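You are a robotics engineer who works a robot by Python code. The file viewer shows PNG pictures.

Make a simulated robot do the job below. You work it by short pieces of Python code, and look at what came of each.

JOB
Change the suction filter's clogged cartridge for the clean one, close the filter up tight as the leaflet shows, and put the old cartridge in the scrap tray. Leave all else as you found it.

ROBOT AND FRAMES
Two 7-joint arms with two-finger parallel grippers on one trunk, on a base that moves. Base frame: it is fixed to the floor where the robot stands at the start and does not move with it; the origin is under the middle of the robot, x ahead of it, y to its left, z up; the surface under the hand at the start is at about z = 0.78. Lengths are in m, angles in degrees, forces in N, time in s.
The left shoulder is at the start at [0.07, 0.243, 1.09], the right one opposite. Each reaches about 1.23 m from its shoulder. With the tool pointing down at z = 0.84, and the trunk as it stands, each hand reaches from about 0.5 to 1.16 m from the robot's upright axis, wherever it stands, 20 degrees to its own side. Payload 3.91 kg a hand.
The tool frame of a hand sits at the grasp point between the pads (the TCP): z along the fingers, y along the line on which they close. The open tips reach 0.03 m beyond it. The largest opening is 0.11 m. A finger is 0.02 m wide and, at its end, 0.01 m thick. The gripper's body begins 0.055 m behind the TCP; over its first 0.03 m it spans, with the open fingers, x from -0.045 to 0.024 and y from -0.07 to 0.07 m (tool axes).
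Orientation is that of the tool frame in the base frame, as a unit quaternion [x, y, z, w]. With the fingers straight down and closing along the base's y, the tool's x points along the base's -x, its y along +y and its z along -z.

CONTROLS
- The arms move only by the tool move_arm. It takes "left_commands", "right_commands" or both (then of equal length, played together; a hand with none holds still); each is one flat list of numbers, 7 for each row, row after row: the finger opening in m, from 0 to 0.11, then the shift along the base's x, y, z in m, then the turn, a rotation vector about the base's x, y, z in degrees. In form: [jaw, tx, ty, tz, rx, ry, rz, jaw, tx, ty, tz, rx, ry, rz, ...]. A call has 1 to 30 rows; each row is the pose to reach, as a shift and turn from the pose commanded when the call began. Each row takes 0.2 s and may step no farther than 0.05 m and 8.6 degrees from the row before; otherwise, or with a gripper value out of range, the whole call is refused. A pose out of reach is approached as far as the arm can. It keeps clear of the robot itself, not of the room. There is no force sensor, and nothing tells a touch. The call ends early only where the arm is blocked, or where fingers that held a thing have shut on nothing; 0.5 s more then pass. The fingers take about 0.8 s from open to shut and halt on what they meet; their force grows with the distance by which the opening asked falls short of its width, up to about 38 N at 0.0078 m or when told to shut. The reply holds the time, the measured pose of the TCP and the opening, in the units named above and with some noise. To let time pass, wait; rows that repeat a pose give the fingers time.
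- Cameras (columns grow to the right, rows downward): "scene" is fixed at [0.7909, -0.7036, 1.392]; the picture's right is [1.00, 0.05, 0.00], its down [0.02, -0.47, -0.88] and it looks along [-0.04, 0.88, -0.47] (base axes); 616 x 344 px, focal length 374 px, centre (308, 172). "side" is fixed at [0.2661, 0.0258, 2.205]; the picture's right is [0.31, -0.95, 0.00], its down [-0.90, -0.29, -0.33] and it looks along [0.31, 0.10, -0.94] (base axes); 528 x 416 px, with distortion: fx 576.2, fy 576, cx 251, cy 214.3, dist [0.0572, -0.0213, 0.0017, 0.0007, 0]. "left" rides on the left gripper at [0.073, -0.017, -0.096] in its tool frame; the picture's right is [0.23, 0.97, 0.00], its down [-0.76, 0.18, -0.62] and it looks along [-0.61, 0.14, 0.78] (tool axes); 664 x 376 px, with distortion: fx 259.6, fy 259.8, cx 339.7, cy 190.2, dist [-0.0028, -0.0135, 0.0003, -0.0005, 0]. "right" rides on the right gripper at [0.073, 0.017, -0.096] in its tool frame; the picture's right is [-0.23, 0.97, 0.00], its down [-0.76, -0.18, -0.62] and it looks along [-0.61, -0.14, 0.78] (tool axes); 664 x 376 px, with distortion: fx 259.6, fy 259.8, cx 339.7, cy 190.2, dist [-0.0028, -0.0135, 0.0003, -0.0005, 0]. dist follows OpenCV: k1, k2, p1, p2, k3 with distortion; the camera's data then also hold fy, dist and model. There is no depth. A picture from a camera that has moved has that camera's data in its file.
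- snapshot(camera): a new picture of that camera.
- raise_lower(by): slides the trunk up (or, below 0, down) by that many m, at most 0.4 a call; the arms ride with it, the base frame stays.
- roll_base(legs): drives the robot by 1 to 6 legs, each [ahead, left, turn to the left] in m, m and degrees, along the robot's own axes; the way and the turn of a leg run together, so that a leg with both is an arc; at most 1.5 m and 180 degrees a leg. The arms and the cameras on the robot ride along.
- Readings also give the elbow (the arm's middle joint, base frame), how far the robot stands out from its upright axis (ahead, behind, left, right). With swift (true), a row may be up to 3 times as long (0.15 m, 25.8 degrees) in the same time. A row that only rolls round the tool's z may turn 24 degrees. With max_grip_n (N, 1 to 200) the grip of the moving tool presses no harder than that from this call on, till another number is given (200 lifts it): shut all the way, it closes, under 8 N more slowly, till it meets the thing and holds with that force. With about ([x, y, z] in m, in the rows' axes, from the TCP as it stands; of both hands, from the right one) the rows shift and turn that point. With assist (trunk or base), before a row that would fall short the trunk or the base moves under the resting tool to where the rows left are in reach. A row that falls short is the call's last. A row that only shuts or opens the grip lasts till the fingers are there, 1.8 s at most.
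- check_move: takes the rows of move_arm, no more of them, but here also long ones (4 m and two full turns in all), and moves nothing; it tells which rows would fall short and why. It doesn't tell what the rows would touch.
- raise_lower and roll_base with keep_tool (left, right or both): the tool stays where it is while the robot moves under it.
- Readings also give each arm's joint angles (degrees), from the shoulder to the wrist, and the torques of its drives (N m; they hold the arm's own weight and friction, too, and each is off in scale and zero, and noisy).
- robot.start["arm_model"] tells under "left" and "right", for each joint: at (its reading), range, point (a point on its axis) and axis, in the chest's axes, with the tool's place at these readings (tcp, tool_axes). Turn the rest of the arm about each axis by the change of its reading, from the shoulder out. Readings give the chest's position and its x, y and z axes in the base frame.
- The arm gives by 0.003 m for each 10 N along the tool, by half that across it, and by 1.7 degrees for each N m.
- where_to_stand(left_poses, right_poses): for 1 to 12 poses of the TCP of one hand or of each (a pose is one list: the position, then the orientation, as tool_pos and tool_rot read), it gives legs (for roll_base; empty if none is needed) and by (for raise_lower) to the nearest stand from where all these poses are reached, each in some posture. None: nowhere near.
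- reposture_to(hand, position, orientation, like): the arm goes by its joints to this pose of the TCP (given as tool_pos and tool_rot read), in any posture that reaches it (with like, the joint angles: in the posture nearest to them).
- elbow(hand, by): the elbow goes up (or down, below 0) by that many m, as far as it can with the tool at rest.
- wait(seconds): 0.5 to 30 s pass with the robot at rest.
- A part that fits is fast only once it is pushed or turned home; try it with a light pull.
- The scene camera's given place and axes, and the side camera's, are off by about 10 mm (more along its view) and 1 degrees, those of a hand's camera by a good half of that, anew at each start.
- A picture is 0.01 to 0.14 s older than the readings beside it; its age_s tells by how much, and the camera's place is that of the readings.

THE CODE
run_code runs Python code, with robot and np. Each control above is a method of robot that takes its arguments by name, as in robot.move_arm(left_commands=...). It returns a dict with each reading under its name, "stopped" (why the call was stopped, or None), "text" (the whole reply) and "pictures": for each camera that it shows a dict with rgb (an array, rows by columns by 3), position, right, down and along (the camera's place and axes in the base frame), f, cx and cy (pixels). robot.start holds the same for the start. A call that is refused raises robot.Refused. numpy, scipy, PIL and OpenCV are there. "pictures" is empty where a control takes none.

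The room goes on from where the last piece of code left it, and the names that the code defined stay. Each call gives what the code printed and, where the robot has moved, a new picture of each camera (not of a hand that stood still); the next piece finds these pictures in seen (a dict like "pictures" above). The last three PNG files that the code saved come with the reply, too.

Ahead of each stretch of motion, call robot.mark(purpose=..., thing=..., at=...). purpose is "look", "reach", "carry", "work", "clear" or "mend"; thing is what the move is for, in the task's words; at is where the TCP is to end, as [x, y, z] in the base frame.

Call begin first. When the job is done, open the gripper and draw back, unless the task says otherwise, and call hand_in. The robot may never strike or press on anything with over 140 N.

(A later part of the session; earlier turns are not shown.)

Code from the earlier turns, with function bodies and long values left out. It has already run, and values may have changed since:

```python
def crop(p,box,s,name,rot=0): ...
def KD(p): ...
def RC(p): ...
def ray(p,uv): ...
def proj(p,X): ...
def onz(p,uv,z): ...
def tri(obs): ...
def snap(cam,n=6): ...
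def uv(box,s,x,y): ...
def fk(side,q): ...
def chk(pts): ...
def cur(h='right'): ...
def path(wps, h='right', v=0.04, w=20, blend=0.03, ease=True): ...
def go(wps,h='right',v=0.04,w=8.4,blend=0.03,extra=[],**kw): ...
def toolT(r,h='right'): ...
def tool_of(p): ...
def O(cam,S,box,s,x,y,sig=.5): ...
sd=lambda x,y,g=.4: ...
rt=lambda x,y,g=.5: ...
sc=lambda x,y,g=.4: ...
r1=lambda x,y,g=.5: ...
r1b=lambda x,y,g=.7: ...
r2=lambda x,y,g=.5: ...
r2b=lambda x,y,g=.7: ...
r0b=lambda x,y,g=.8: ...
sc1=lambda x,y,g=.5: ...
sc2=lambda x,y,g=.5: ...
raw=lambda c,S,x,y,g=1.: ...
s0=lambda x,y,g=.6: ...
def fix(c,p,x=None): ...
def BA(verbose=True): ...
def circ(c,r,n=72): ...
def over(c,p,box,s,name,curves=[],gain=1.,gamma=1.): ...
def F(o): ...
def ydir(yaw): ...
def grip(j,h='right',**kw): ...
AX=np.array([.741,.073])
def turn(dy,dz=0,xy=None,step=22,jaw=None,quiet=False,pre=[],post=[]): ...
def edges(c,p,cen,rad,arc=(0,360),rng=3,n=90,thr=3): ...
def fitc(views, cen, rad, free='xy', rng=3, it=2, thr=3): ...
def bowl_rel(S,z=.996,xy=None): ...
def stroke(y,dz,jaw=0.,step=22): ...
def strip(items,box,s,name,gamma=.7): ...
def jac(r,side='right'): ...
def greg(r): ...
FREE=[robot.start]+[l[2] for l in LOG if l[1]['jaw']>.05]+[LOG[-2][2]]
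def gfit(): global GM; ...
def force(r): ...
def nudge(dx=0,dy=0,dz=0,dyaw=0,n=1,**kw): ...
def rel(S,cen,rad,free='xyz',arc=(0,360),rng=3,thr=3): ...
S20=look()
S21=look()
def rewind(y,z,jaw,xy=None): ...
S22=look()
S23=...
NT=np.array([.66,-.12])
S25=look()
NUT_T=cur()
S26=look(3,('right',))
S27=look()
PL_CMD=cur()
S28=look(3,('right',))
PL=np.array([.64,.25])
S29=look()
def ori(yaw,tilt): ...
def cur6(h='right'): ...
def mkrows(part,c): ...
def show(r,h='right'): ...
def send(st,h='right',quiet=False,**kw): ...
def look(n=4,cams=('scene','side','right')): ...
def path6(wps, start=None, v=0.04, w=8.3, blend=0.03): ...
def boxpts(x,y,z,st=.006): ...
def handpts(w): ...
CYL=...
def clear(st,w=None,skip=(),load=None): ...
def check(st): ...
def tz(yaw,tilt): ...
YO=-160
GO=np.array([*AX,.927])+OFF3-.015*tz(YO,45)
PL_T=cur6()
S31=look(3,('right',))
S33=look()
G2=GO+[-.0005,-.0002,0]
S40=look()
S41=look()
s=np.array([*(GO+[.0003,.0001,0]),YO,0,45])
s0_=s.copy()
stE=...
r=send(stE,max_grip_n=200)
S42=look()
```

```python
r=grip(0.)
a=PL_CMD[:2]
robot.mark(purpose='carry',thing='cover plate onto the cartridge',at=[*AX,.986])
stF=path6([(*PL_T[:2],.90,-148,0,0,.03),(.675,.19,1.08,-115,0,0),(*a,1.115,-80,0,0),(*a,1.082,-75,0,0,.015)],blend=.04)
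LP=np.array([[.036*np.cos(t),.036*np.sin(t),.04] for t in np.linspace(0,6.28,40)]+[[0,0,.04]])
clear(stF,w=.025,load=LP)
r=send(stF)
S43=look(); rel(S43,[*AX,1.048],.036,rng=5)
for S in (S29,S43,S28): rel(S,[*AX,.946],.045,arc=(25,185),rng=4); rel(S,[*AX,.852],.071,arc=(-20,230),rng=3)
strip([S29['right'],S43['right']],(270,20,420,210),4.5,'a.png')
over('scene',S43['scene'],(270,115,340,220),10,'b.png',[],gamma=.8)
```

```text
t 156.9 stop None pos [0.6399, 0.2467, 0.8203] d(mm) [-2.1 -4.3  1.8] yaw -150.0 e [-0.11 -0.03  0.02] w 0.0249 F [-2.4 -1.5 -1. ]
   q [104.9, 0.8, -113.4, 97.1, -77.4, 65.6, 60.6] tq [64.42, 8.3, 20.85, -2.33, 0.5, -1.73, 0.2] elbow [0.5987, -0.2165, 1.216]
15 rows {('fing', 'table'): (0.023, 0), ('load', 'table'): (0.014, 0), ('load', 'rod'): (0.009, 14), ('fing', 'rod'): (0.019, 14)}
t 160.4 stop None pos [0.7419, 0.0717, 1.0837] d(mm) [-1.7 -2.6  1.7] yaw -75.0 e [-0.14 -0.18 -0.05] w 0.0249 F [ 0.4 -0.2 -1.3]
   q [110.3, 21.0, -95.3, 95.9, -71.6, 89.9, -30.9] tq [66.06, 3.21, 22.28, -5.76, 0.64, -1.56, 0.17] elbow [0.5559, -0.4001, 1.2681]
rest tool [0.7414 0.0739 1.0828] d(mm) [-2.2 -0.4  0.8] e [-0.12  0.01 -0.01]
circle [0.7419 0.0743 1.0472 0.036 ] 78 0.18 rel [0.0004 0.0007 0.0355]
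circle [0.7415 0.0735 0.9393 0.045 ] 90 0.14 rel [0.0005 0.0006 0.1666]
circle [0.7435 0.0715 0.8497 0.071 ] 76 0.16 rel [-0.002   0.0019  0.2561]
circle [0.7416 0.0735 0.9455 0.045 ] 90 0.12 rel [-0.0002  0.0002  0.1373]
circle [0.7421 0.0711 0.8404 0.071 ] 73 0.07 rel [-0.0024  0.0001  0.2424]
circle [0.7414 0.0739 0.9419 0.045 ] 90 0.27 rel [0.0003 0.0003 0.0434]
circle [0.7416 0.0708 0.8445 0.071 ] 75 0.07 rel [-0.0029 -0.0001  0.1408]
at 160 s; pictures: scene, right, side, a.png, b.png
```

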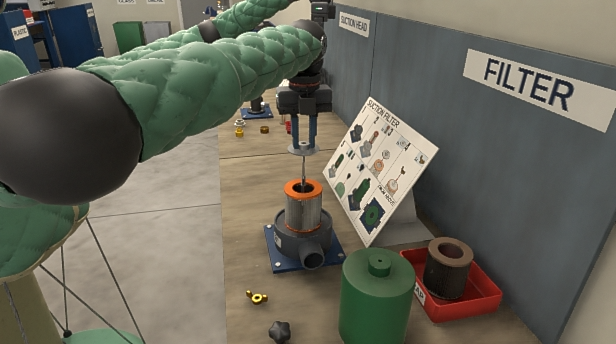

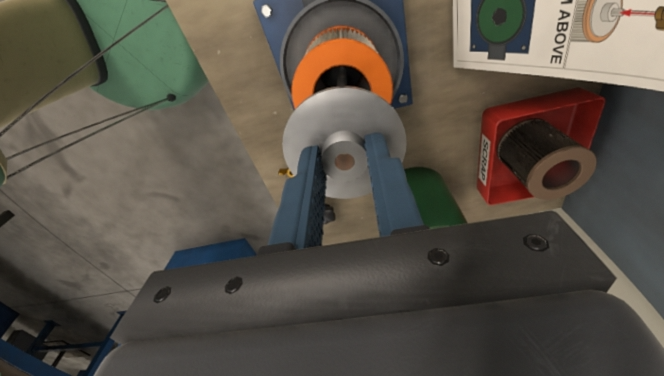

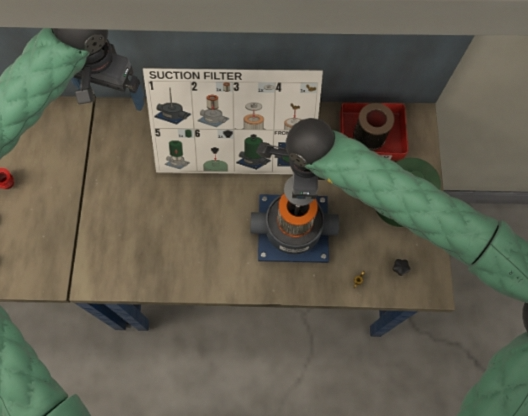

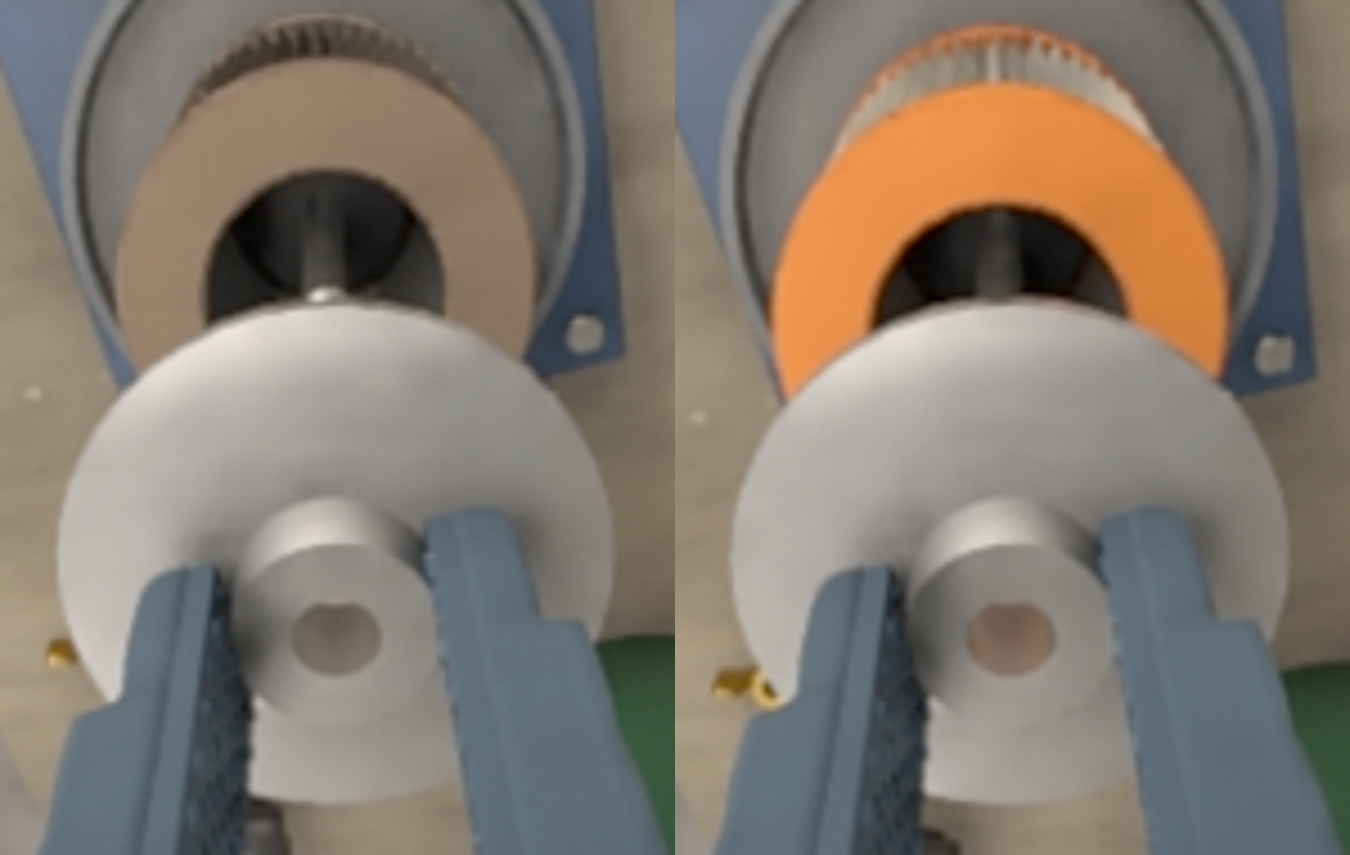

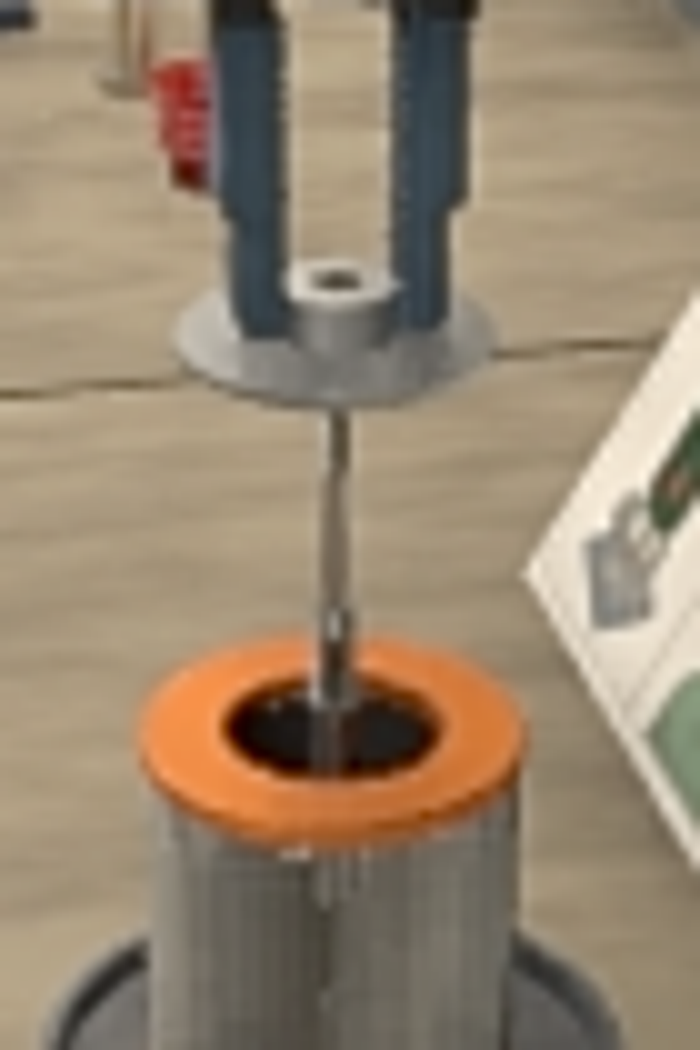

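```python
a=PL_CMD[:2]+[0,-.0003]
def ok(r,lim=7): return (not r['stopped']) and force(r)[2]>-lim
r=go([(*a,1.062,-75,0,.008)])
if ok(r):
    r=go([(*a,1.025,-75,0,.02),(*a,1.007,-75,0,.008)])
    if ok(r): r=go([(*a,.982,-75,0,.01)])
S44=look(); rel(S44,[*AX,cur()[2]-.032],.036,rng=5); rel(S44,[*AX,.946],.045)
strip([S28['right'],S44['right']],(260,50,430,250),4,'a.png')
strip([S27['scene'],S44['scene']],(270,145,340,230),9,'b.png',gamma=.6)
```

```text
t 161.6 stop None pos [0.7412, 0.0722, 1.0631] d(mm) [-2.4 -1.8  1.1] yaw -75.0 e [-0.16 -0.02 -0.21] w 0.0249 F [-3.1 -2.9  0.5]
   q [109.2, 21.1, -95.9, 96.6, -72.7, 88.9, -30.4] tq [67.37, 4.04, 23.15, -4.33, 0.47, -1.71, 0.13] elbow [0.5605, -0.4038, 1.2561]
t 162.8 stop None pos [0.7423, 0.0708, 1.0085] d(mm) [-1.3 -3.2  1.5] yaw -75.0 e [-0.16 -0.02 -0.21] w 0.0249 F [-2.3 -2.7  1.8]
   q [106.7, 21.4, -98.3, 98.2, -75.5, 85.6, -29.7] tq [68.7, 4.06, 23.9, -3.84, 0.53, -1.68, 0.2] elbow [0.5668, -0.4046, 1.2314]
t 163.9 stop None pos [0.7421, 0.0715, 0.9861] d(mm) [-1.5 -2.5  4.1] yaw -75.0 e [-0.07 -0.09 -0.21] w 0.0249 F [-1.2 -0.  -7.5]
   q [105.3, 21.4, -99.0, 98.6, -76.9, 84.4, -29.3] tq [62.41, 2.18, 20.41, -2.38, 0.72, -1.59, 0.22] elbow [0.5698, -0.4071, 1.2211]
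rest tool [0.7412 0.0713 0.9853] d(mm) [-2.4 -2.7  3.3] e [ 0.06 -0.04 -0.11]
circle [0.7418 0.0718 0.9499 0.036 ] 76 0.1 rel [0.0003 0.0006 0.0354]
circle [0.7414 0.072  0.9453 0.045 ] 76 0.28 rel [0.0006 0.0003 0.04  ]
at 164 s; pictures: scene, right, side, a.png, b.png
```

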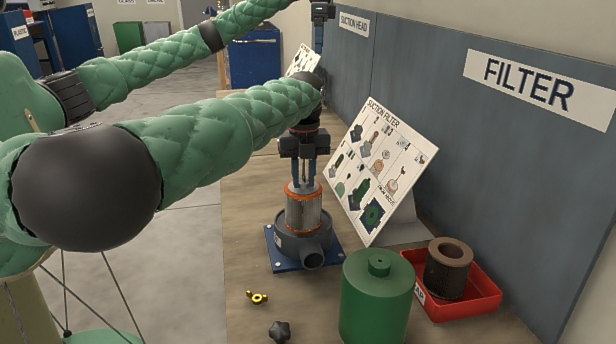

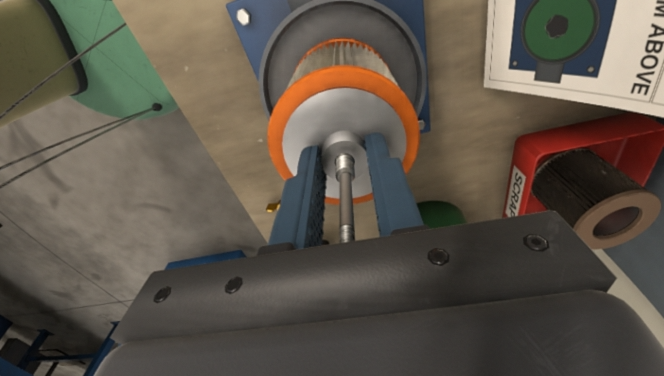

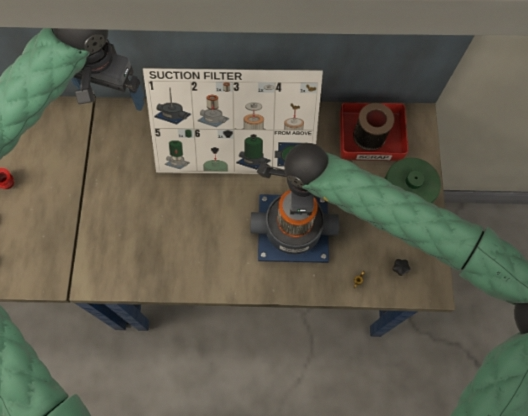

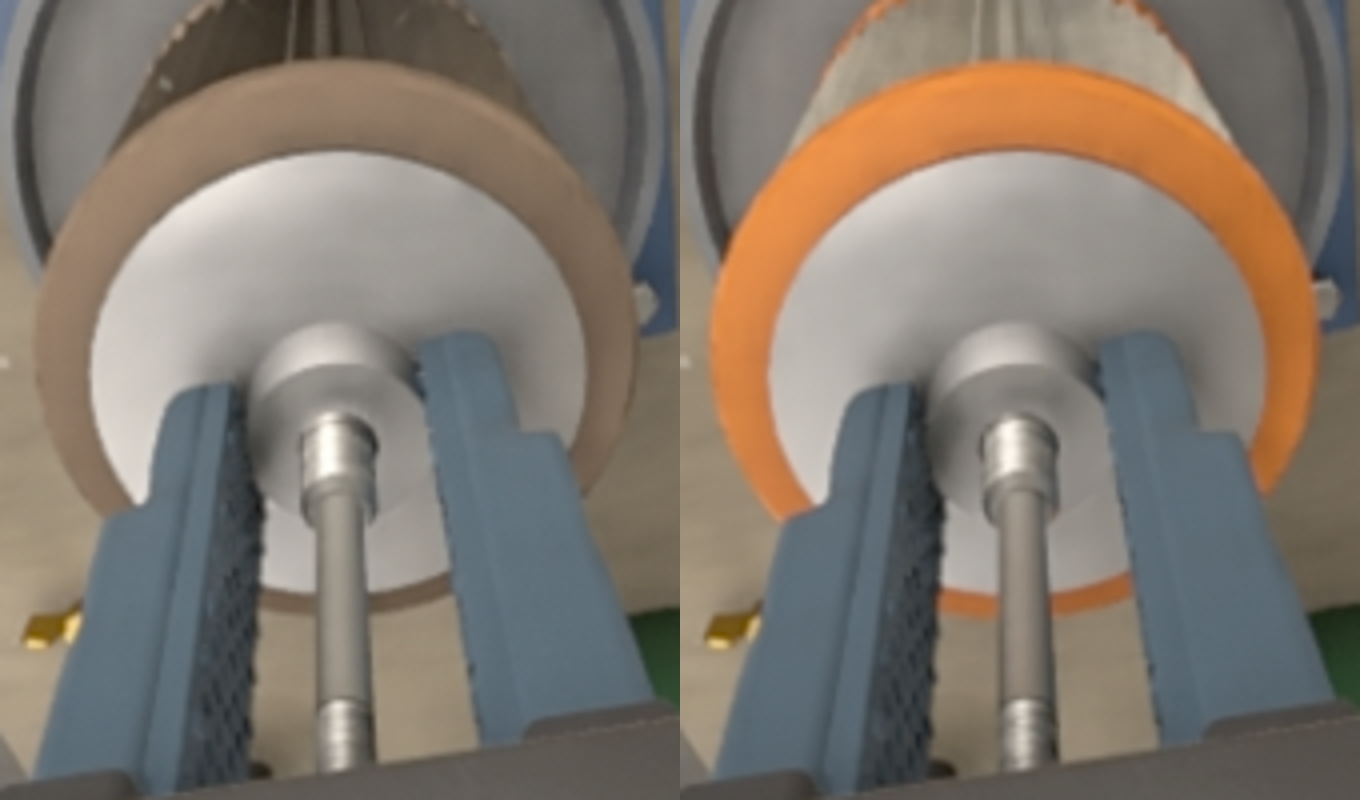

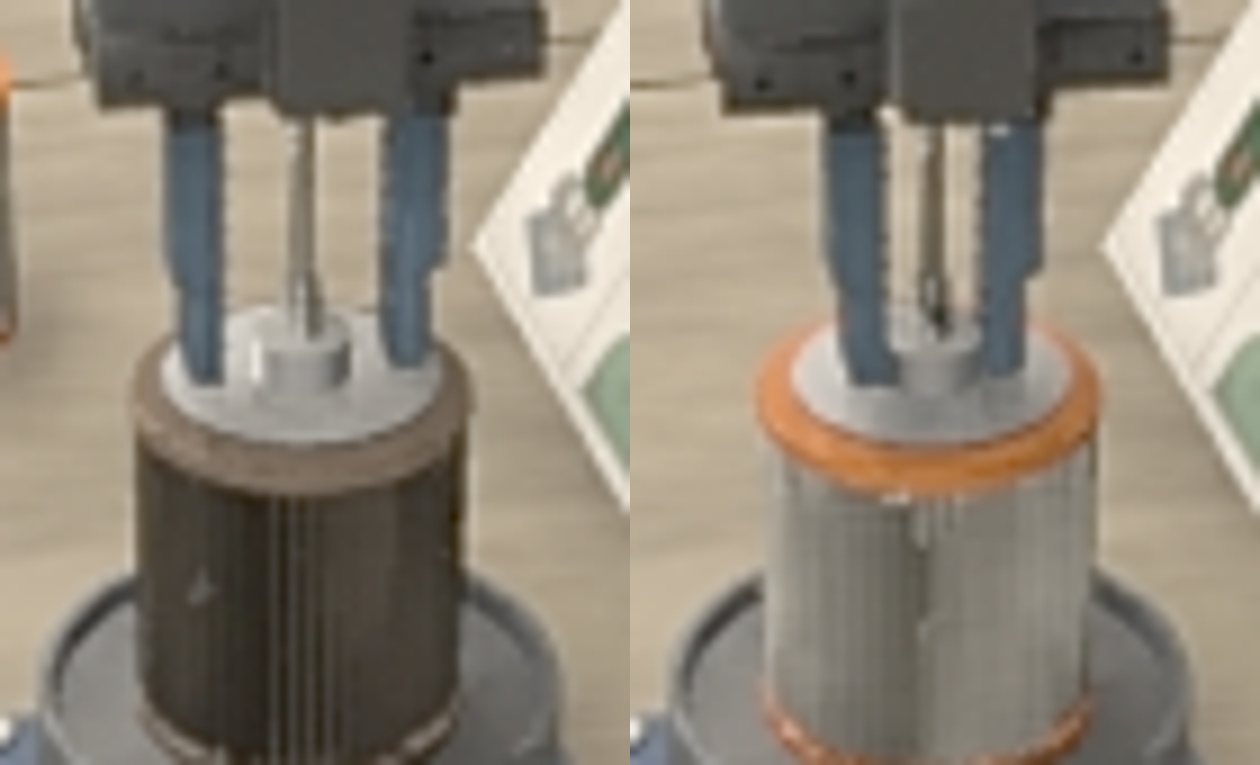

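```python
def intool(S,px,zt):
    q=fix('right',S['right']); o,d=ray(q,px); t,R=tool_of(S['right']); o=R.T@(o-t); d=R.T@d; return o+d*(zt-o[2])/d[2]
# nut top ring in the first grip (on the axis) and on the bench
for zt in (.018,.020,.022): print(zt,intool(S20,uv((270,60),4.5,337,459),zt),intool(S26,uv((270,60),4.5,339,464),zt))
w1=intool(S26,uv((270,60),4.5,386,300),.01);w2=intool(S26,uv((270,60),4.5,305,660),.01);d=w1-w2;print(w1,w2,np.degrees(np.arctan2(d[1],d[0])))
robot.mark(purpose='clear',thing='cover plate',at=[*AX,1.09])
s=cur(); s[2]=.984; s[4]=.027; s2=s.copy(); s2[4]=.042; s2[2]+=.001
r=send([s,s2])
a=cur()[:2]; b=NUT_T[:2]+[.0005,0]
robot.mark(purpose='reach',thing='wing nut',at=[*NT,.811])
stG=path6([(*a,1.10,-68,.042,0,.03),(.68,-.08,1.08,-35,.042,0),(*b,.89,-16,.042,0),(*b,.83,-16,.042,0,.025)],blend=.03)
clear(stG)
r=send(stG); FREE.append(r); gfit()
S45=look()
over('right',S45['right'],(270,60,420,250),4.5,'a.png',[],gamma=.7)
strip([S25['scene'],S45['scene']],(270,145,340,230),9,'b.png',gamma=.6)
```

```text
0.018 [0.0036 0.0015 0.018 ] [0.0029 0.0015 0.018 ]
0.02 [0.0024 0.0012 0.02  ] [0.0017 0.0013 0.02  ]
0.022 [0.0012 0.001  0.022 ] [0.0005 0.0011 0.022 ]
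[0.0253 0.011  0.01  ] [-0.0189 -0.0077  0.01  ] 22.91992494134387
t 164.9 stop None pos [0.7422, 0.0715, 0.9866] d(mm) [-1.4 -2.5  1.6] yaw -75.0 e [-0.16 -0.02 -0.21] w 0.0418 F [ 0.2 -0.2 -0. ]
   q [105.3, 21.4, -98.9, 98.5, -76.8, 84.5, -29.4] tq [68.52, 2.86, 22.99, -4.03, 0.53, -1.64, 0.18] elbow [0.5698, -0.4036, 1.2176]
16 rows {('fing', 'rod'): (0.014, 0), ('fing', 'new'): (0.022, 0), ('body', 'rod'): (0.022, 0), ('fing', 'table'): (0.02, 15)}
t 169.0 stop None pos [0.6608, -0.1211, 0.8314] d(mm) [-1.7 -2.1  1.4] yaw -16.0 e [-0.26 -0.2  -0.21] w 0.0418 F [-2.3 -0.4 -1. ]
   q [93.8, 43.5, -101.5, 118.5, -92.5, 80.9, -88.8] tq [56.53, 1.23, 22.18, 2.92, 0.56, -1.67, 0.16] elbow [0.4876, -0.5862, 1.1078]
rest tool [ 0.6613 -0.1208  0.831 ] d(mm) [-1.2 -1.8  1. ] e [-0.3  -0.2  -0.09]
at 169 s; pictures: scene, right, side, a.png, b.png
```

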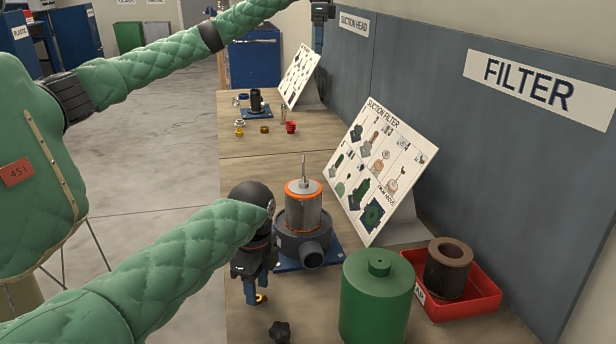

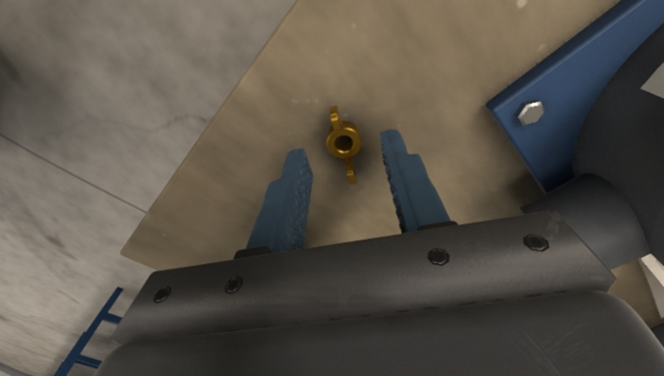

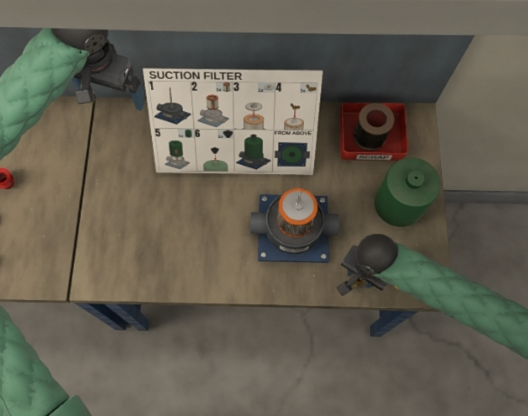

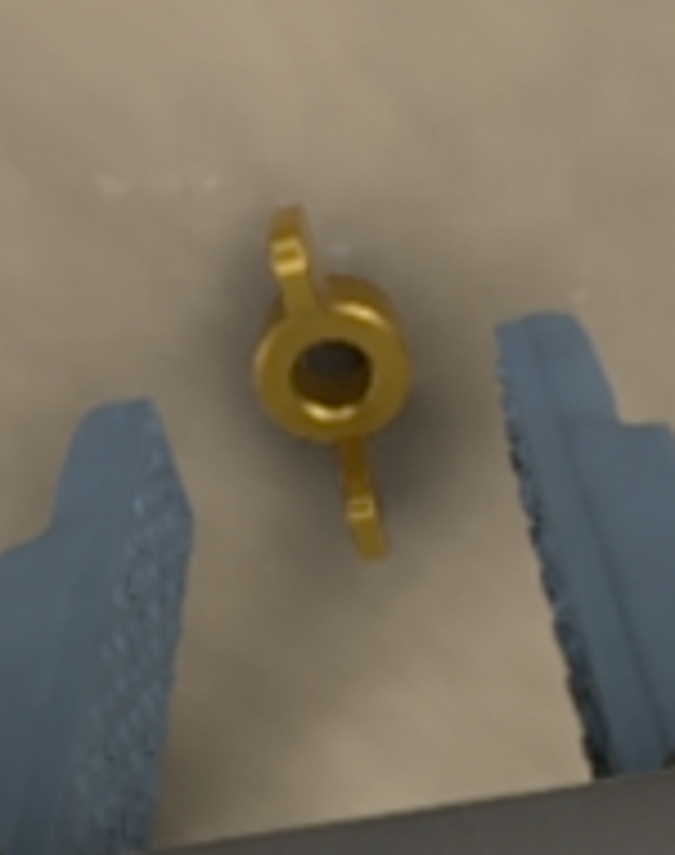

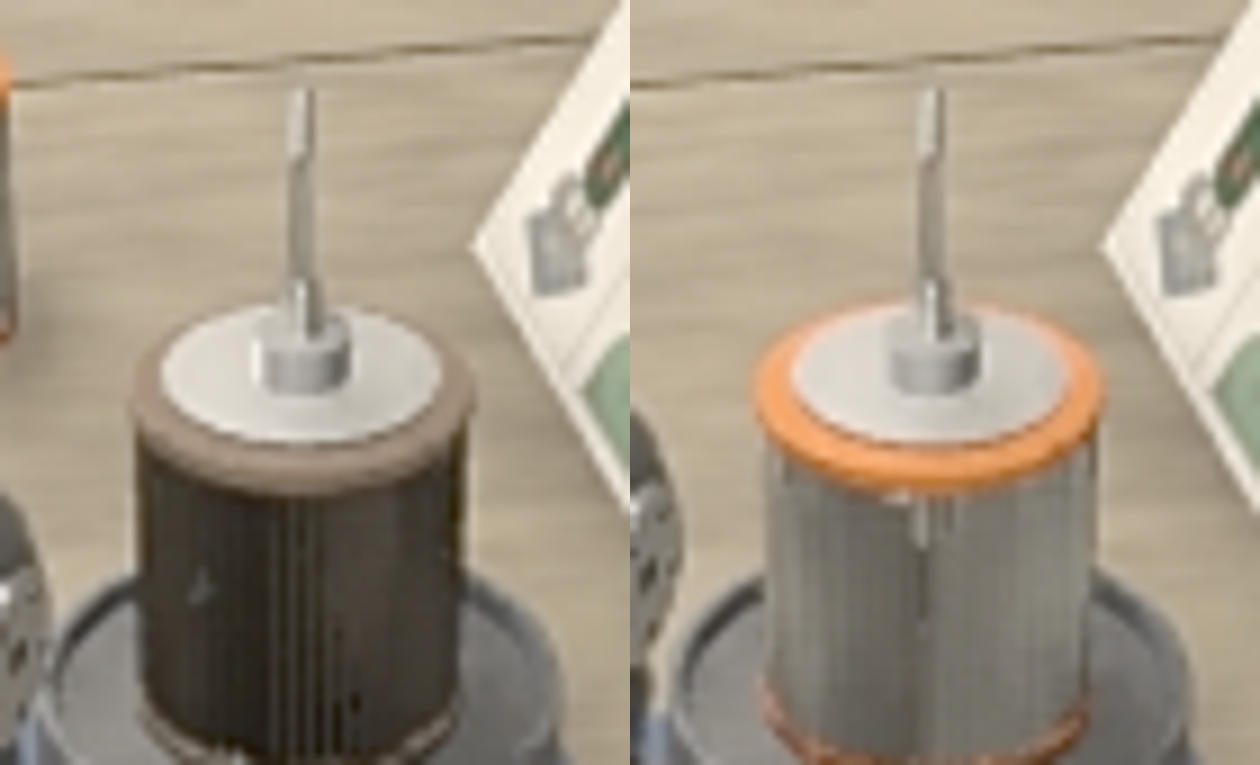

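```python
x=intool(S45,uv((270,60),4.5,332,373),.0445); print(x)
d=ori(-16,0).as_matrix()@(x-[-.0003,.0007,0]); b=cur()[:2]+d[:2]
r=go([(*b,.8098,-14,.034,.01)])
r=grip(0.)
S46=look(3,('right',))
a=AX+[.0023,.0012]
robot.mark(purpose='carry',thing='wing nut onto the rod',at=[*AX,1.0])
stH=path6([(*b,.90,-10,0,0,.03),(.69,-.06,1.07,25,0,0),(*a,1.112,52,0,0),(*a,1.074,57,0,0,.015)],blend=.035)
clear(stH,w=.02,load=np.array([[0,0,.033],[.01,0,.033],[-.01,0,.033]]))
if abs(r['right_grip_width']-.0195)<.002:
    r=send(stH)
    S47=look(); rel(S47,[*AX,.95],.036,arc=(130,350))
    strip([S46['right'],S47['right']],(270,40,420,230),4.5,'a.png')
    over('scene',S47['scene'],(270,115,340,220),10,'b.png',[],gamma=.8)
```

```text
[0.0011 0.0007 0.0445]
t 170.2 stop None pos [0.6596, -0.1206, 0.8105] d(mm) [-1.5 -2.   0.7] yaw -14.0 e [ 0.11 -0.01 -0.14] w 0.0347 F [-1.8 -0.4 -1.3]
   q [92.3, 43.3, -102.0, 118.2, -93.9, 79.8, -90.8] tq [56.49, 1.79, 22.07, 3.33, 0.56, -1.73, 0.17] elbow [0.4839, -0.587, 1.0995]
t 170.7 stop None pos [0.6596, -0.1209, 0.81] d(mm) [-1.5 -2.3  0.2] yaw -14.0 e [ 0.01  0.11 -0.14] w 0.0198 F [-1.4  0.5 -1.1]
   q [92.3, 43.3, -102.0, 118.2, -93.8, 79.9, -90.8] tq [57.05, 1.2, 22.04, 3.33, 0.6, -1.61, 0.17] elbow [0.4839, -0.587, 1.0995]
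rest tool [ 0.6611 -0.1202  0.8102] d(mm) [-0.1 -1.5  0.4] e [-0.2   0.29 -0.09]
15 rows {('fing', 'table'): (0.014, 0), ('load', 'table'): (0.012, 0), ('fing', 'rod'): (0.011, 14), ('load', 'rod'): (0.008, 14)}
t 174.8 stop None pos [0.7423, 0.0711, 1.0753] d(mm) [-1.  -3.1  1.3] yaw 57.0 e [-0.05  0.1  -0.18] w 0.0198 F [-3.6 -2.9  1. ]
   q [103.7, 21.2, -87.7, 96.0, -76.8, 95.6, -161.1] tq [69.15, 3.64, 23.45, -2.31, 0.47, -1.66, 0.18] elbow [0.5731, -0.4045, 1.2138]
rest tool [0.7408 0.0736 1.0747] d(mm) [-2.5 -0.6  0.7] e [-0.11  0.11 -0.08]
circle [0.7398 0.0737 0.9511 0.036 ] 90 0.07 rel [0.0001 0.0008 0.1236]
at 175 s; pictures: scene, right, side, a.png, b.png
```

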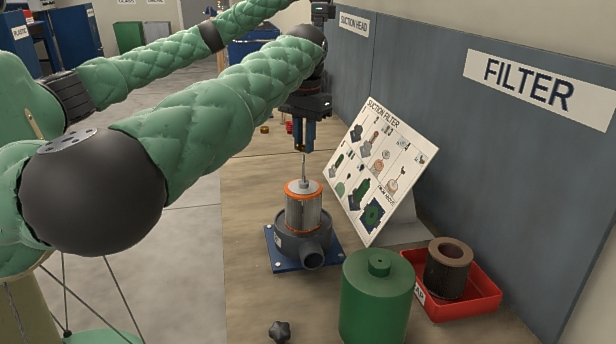

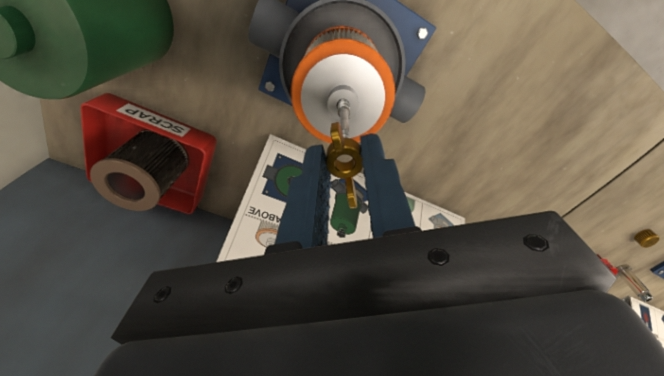

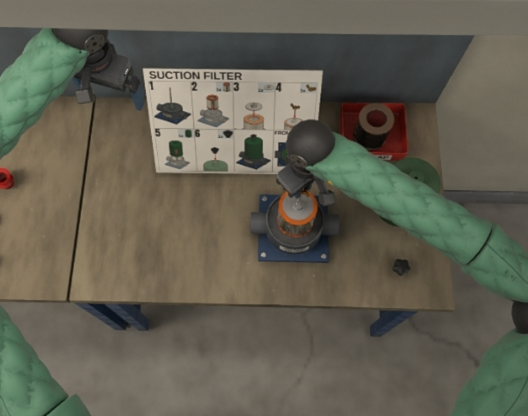

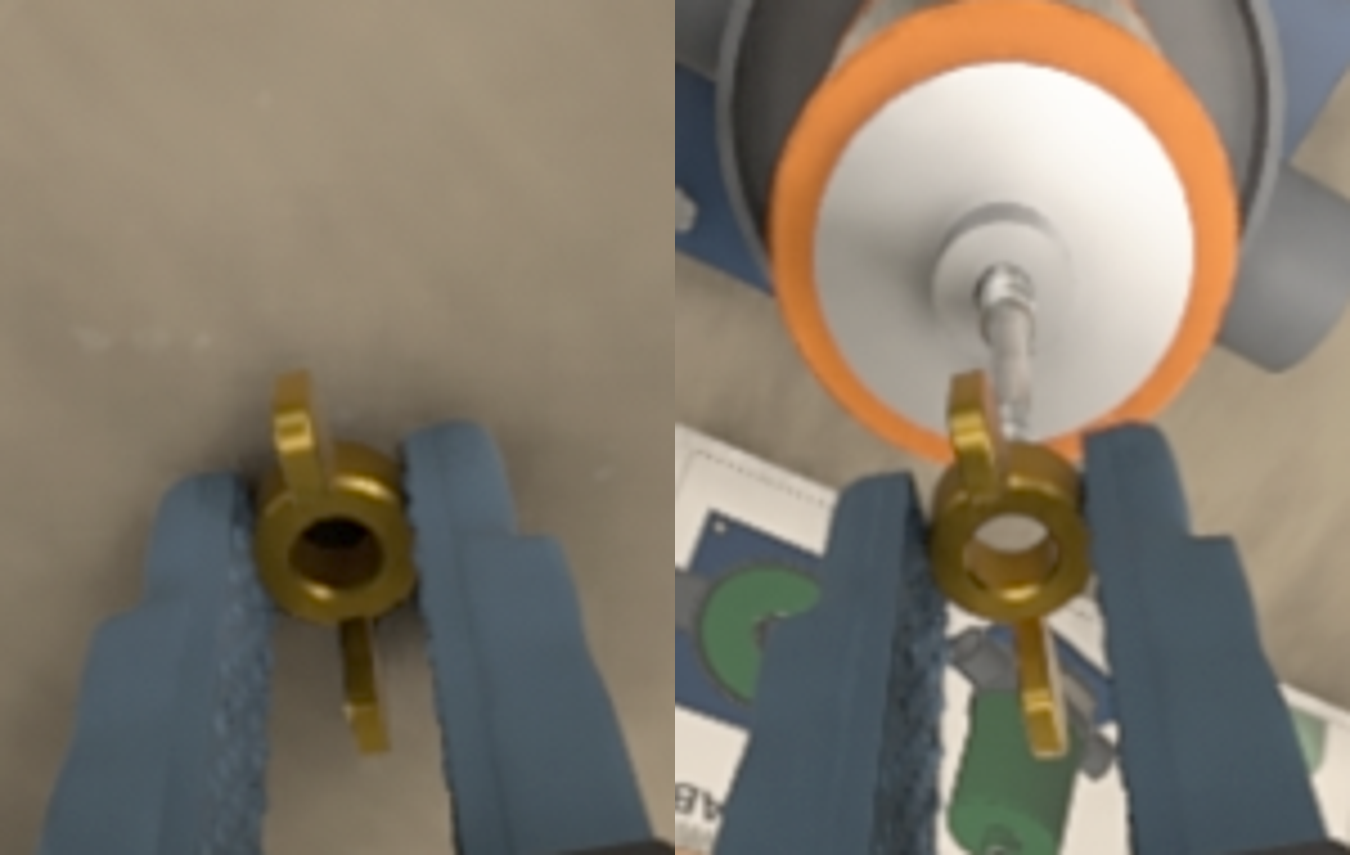

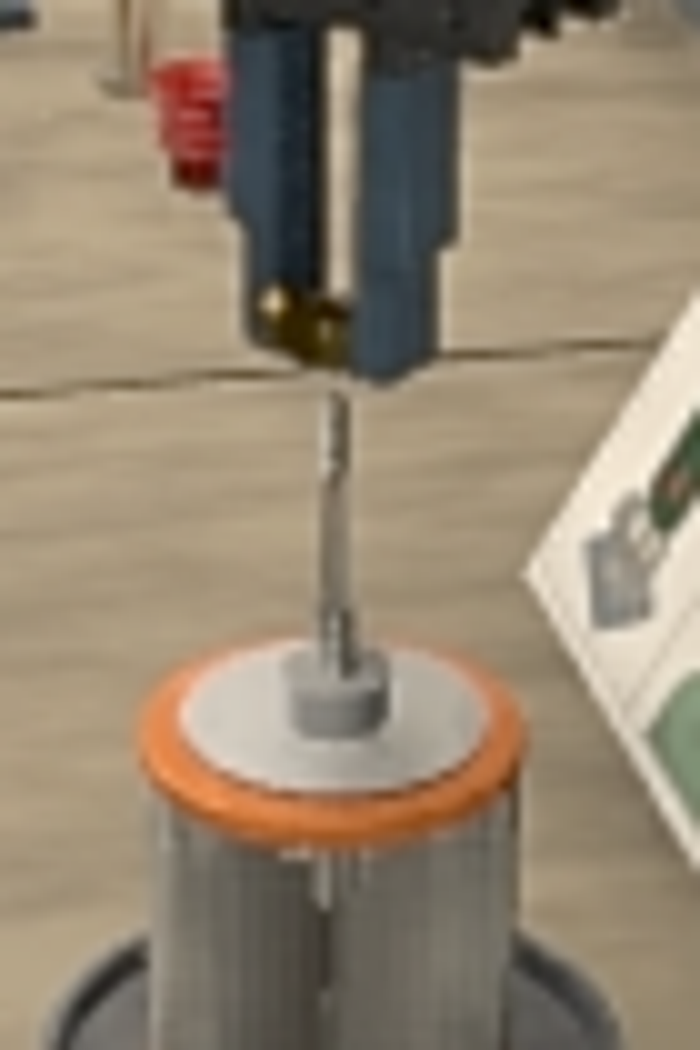

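```python
FREE.append(r); gfit()
a=cur()[:2]+[-.0002,-.0002]
r=go([(*a,1.056,57,0,.008)])
if ok(r):
    r=go([(*a,1.016,57,0,.02),(*a,1.002,57,0,.007)])
    if ok(r): r=go([(*a,.9962,57,0,.004)])
S48=look(); rel(S48,[*AX,.95],.036)
strip([S23['right'],S48['right']],(270,60,420,250),4.5,'a.png')
strip([S23['scene'],S48['scene']],(280,150,330,210),12,'b.png',gamma=.6)
```

```text
t 175.9 stop None pos [0.7416, 0.0723, 1.0586] d(mm) [-1.5 -1.7  2.6] yaw 57.0 e [-0.05  0.1  -0.18] w 0.0198 F [-2.7 -3.2 -0.6]
   q [102.7, 21.4, -88.2, 96.7, -77.8, 94.8, -160.8] tq [67.8, 4.03, 23.16, -2.17, 0.47, -1.76, 0.15] elbow [0.573, -0.4041, 1.2061]
t 177.3 stop None pos [0.7423, 0.0711, 1.0041] d(mm) [-0.8 -2.9  2.1] yaw 57.0 e [ 0.05  0.16 -0.18] w 0.0198 F [-3.4 -2.4  0.2]
   q [100.0, 21.7, -90.4, 98.1, -80.6, 91.7, -160.2] tq [69.0, 3.1, 23.29, -0.82, 0.48, -1.42, 0.16] elbow [0.5787, -0.4092, 1.1797]
t 177.9 stop None pos [0.741, 0.0728, 1.0008] d(mm) [-2.1 -1.2  4.6] yaw 57.0 e [-0.05  0.1  -0.18] w 0.0198 F [-7.2 -1.7 -8.7]
   q [99.8, 21.8, -90.5, 98.2, -81.0, 91.5, -160.2] tq [62.05, 1.28, 19.74, 1.87, 0.99, -1.36, 0.25] elbow [0.5798, -0.4101, 1.1765]
rest tool [0.7408 0.0744 1.0005] d(mm) [-2.3  0.4  4.3] e [ 0.    0.07 -0.11]
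circle [0.7404 0.0743 0.9509 0.036 ] 76 0.07 rel [0.0002 0.0003 0.0496]
at 178 s; pictures: scene, right, side, a.png, b.png
```

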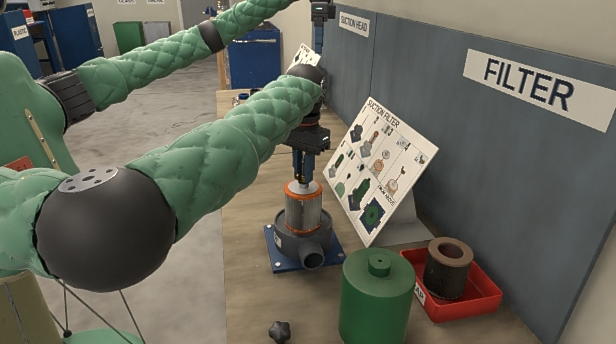

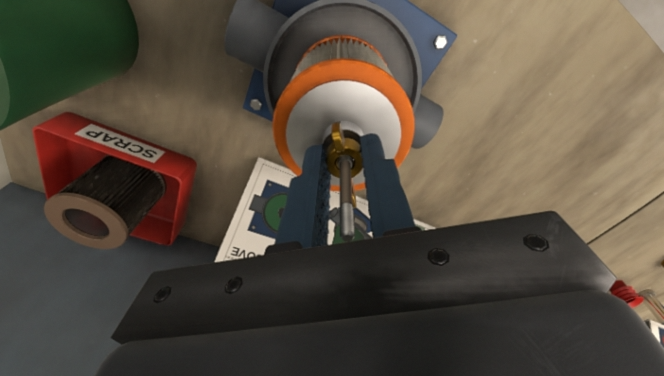

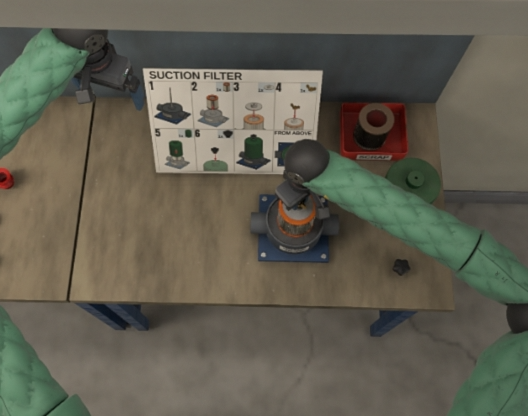

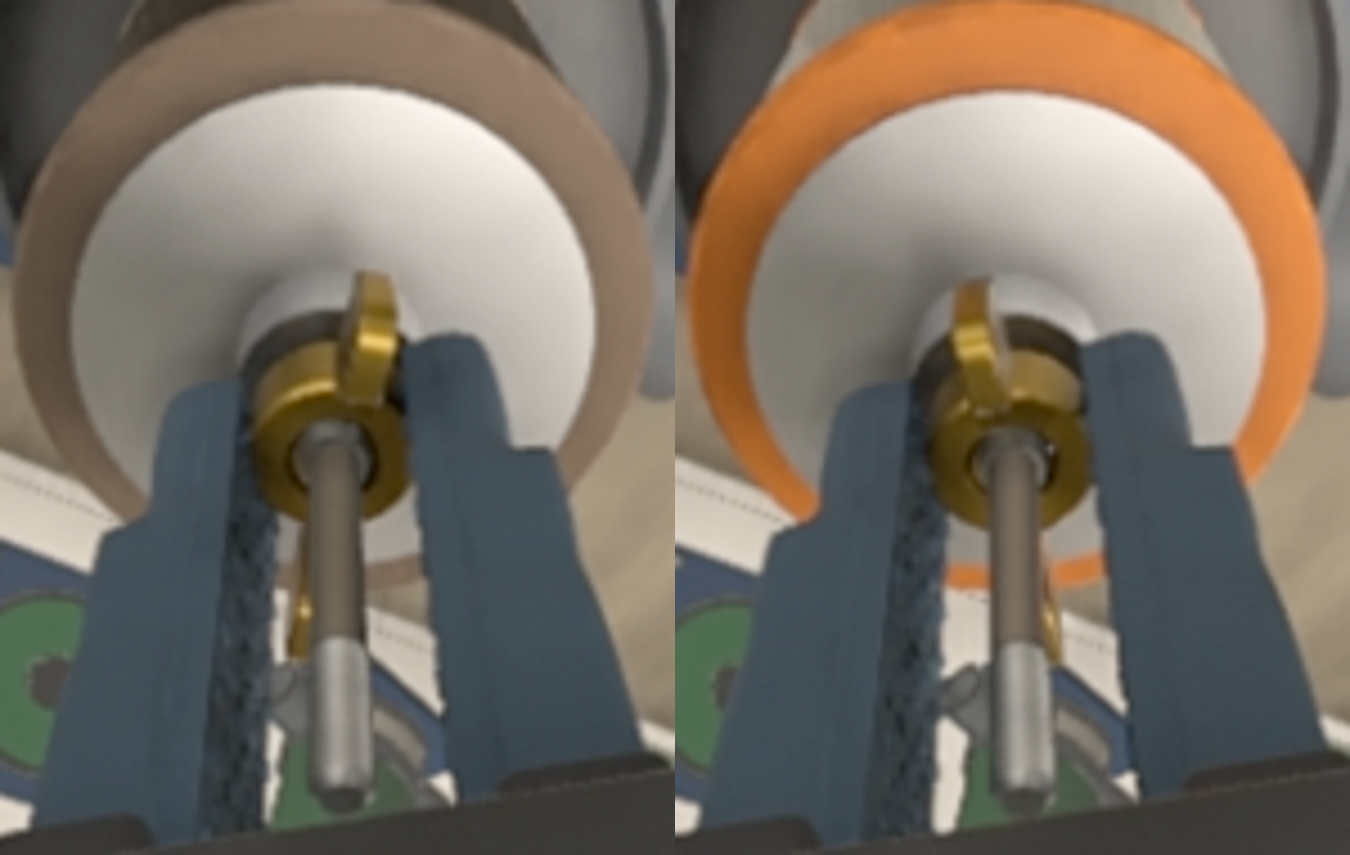

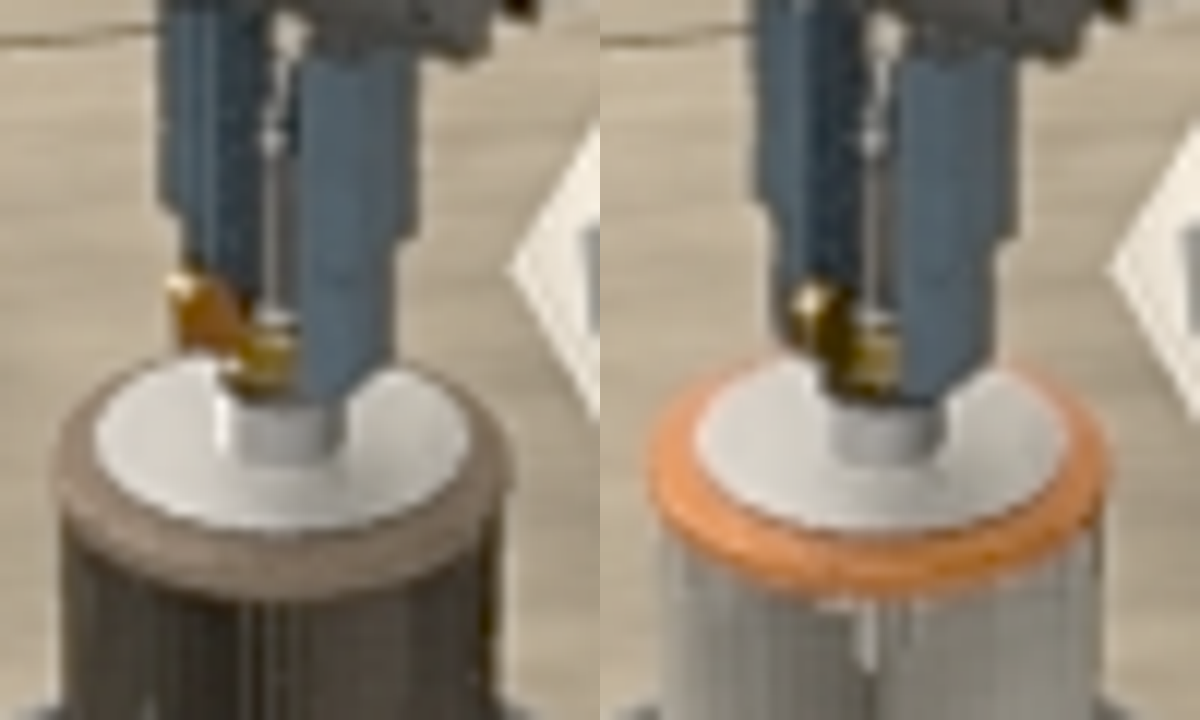

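```python
robot.mark(purpose='work',thing='screw the wing nut tight',at=[*AX,.996])
s=cur(); s[3]-=6; s[:2]=AX+[.0023,.0011]; s[2]+=.0005
r=turn(-295-s[3],-.0008,pre=[s],step=20)
S49=look(); rel(S49,[*AX,.95],.036)
strip([S48['right'],S49['right']],(270,60,420,250),4.5,'a.png')
```

```text
t 182.5 stop None pos [0.7435, 0.0717, 0.9989] d(mm) [ 0.2 -2.4  3. ] yaw -295.0 e [-0.06  0.1   0.09] w 0.0198 F [-0.2 -2.9 -3.1]
   q [133.8, 7.5, -135.1, 98.3, -43.3, 56.7, 172.8] tq [58.83, 10.15, 10.59, -11.72, 0.44, -0.91, 0.14] elbow [0.478, -0.2872, 1.441]
rest tool [0.7421 0.0738 0.998 ] d(mm) [-1.2 -0.3  2.1] e [-0.02 -0.13  0.25]
circle [0.7416 0.0735 0.9505 0.036 ] 73 0.08 rel [0.0005 0.0004 0.0475]
at 182 s; pictures: scene, right, side, a.png
```

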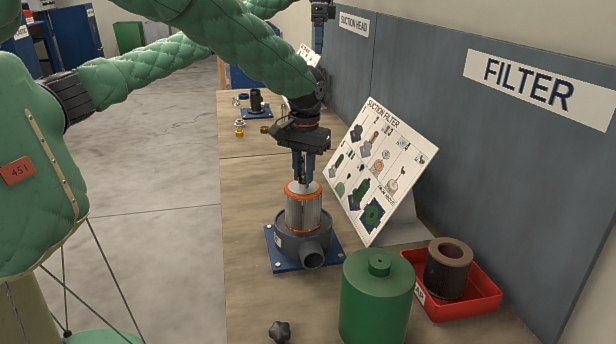

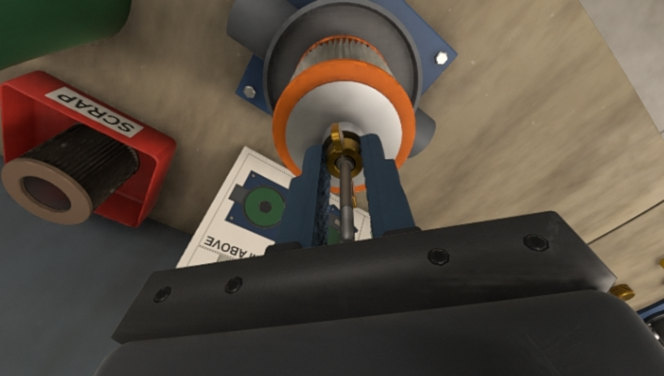

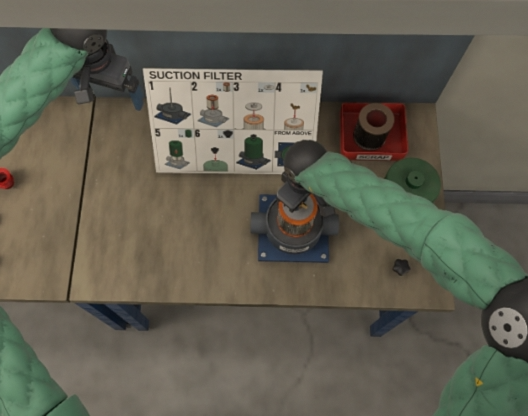

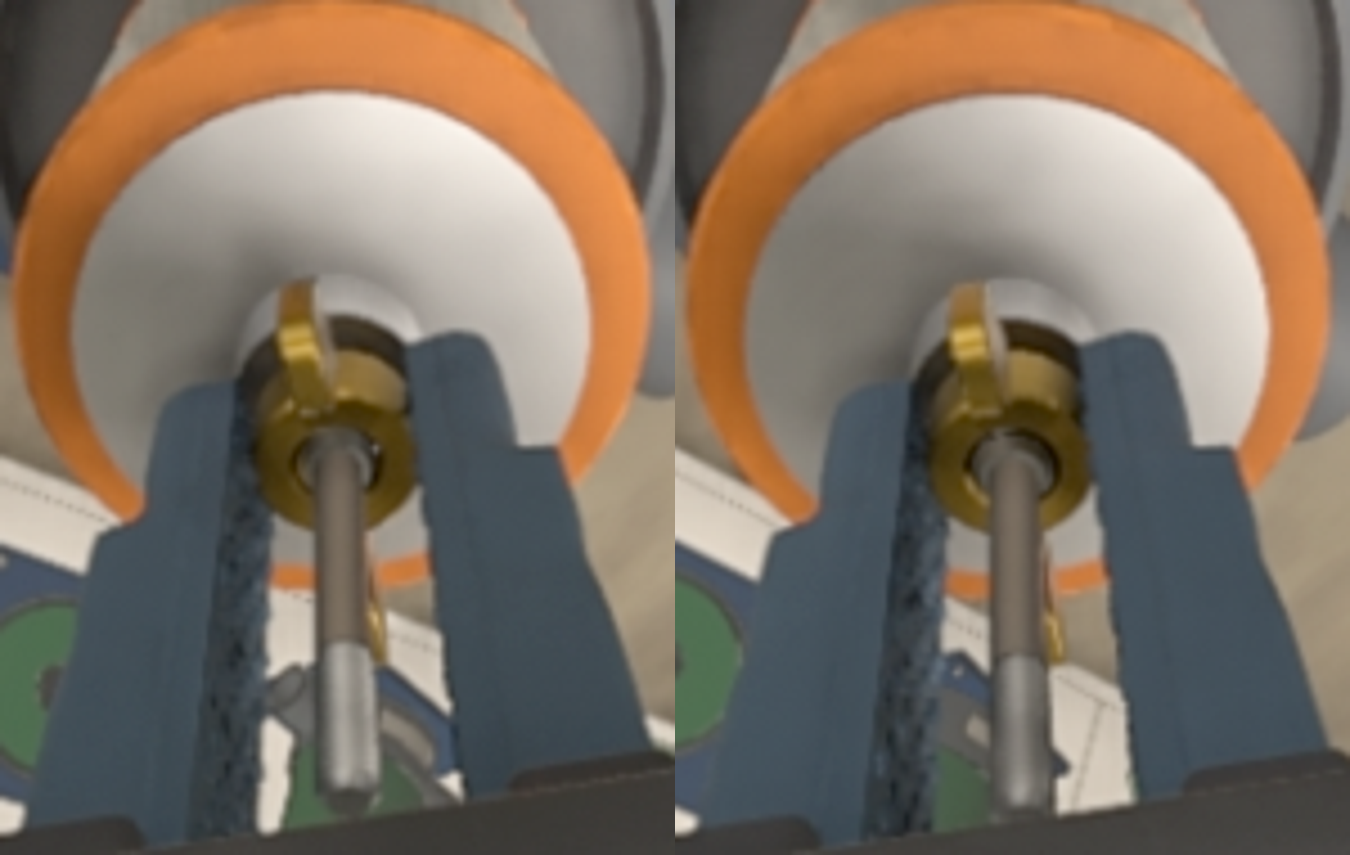

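```python
r=rewind(59,.9975,.064); FREE.append(r); gfit()
S50=look(3,('right',)); rel(S50,[*AX,.95],.036)
if not r['stopped']:
    r=stroke(-295,-.0022,step=20)
S51=look(); rel(S51,[*AX,.95],.036)
strip([S['right'] for S in (S20,S21,S22,S49,S51)],(325,120,367,200),7,'a.png')
```

```text
t 186.9 stop None pos [0.7411, 0.0705, 0.9983] d(mm) [-2.2 -3.6  0.8] yaw 59.0 e [-0.21  0.14  0.08] w 0.0633 F [-1.1 -0.3 -0.3]
   q [102.7, 21.6, -94.3, 98.3, -78.8, 88.7, -162.9] tq [67.8, 2.76, 24.03, -2.48, 0.53, -1.57, 0.33] elbow [0.5724, -0.406, 1.2006]
rest tool [0.7424 0.0723 0.9996] d(mm) [-0.9 -1.8  2.1] e [-0.27 -0.03  0.02]
circle [0.742  0.0731 0.9506 0.036 ] 88 0.08 rel [-0.0007  0.0009  0.049 ]
t 192.1 stop None pos [0.741, 0.0719, 0.9976] d(mm) [-2.3 -2.2  2.3] yaw -295.0 e [ 0.32 -0.07 -0.16] w 0.0186 F [-1.6 -9.5 -1.3]
   q [133.6, 7.7, -134.9, 98.4, -43.7, 56.5, 173.3] tq [60.13, 12.76, 8.06, -11.3, 0.25, 0.16, 0.04] elbow [0.4817, -0.2864, 1.4425]
rest tool [0.7418 0.0731 0.9974] d(mm) [-1.5 -1.   2.1] e [ 0.23 -0.25 -0.05]
circle [0.7411 0.0724 0.9508 0.036 ] 75 0.09 rel [0.0011 0.0004 0.0467]
at 192 s; pictures: scene, side, a.png
```

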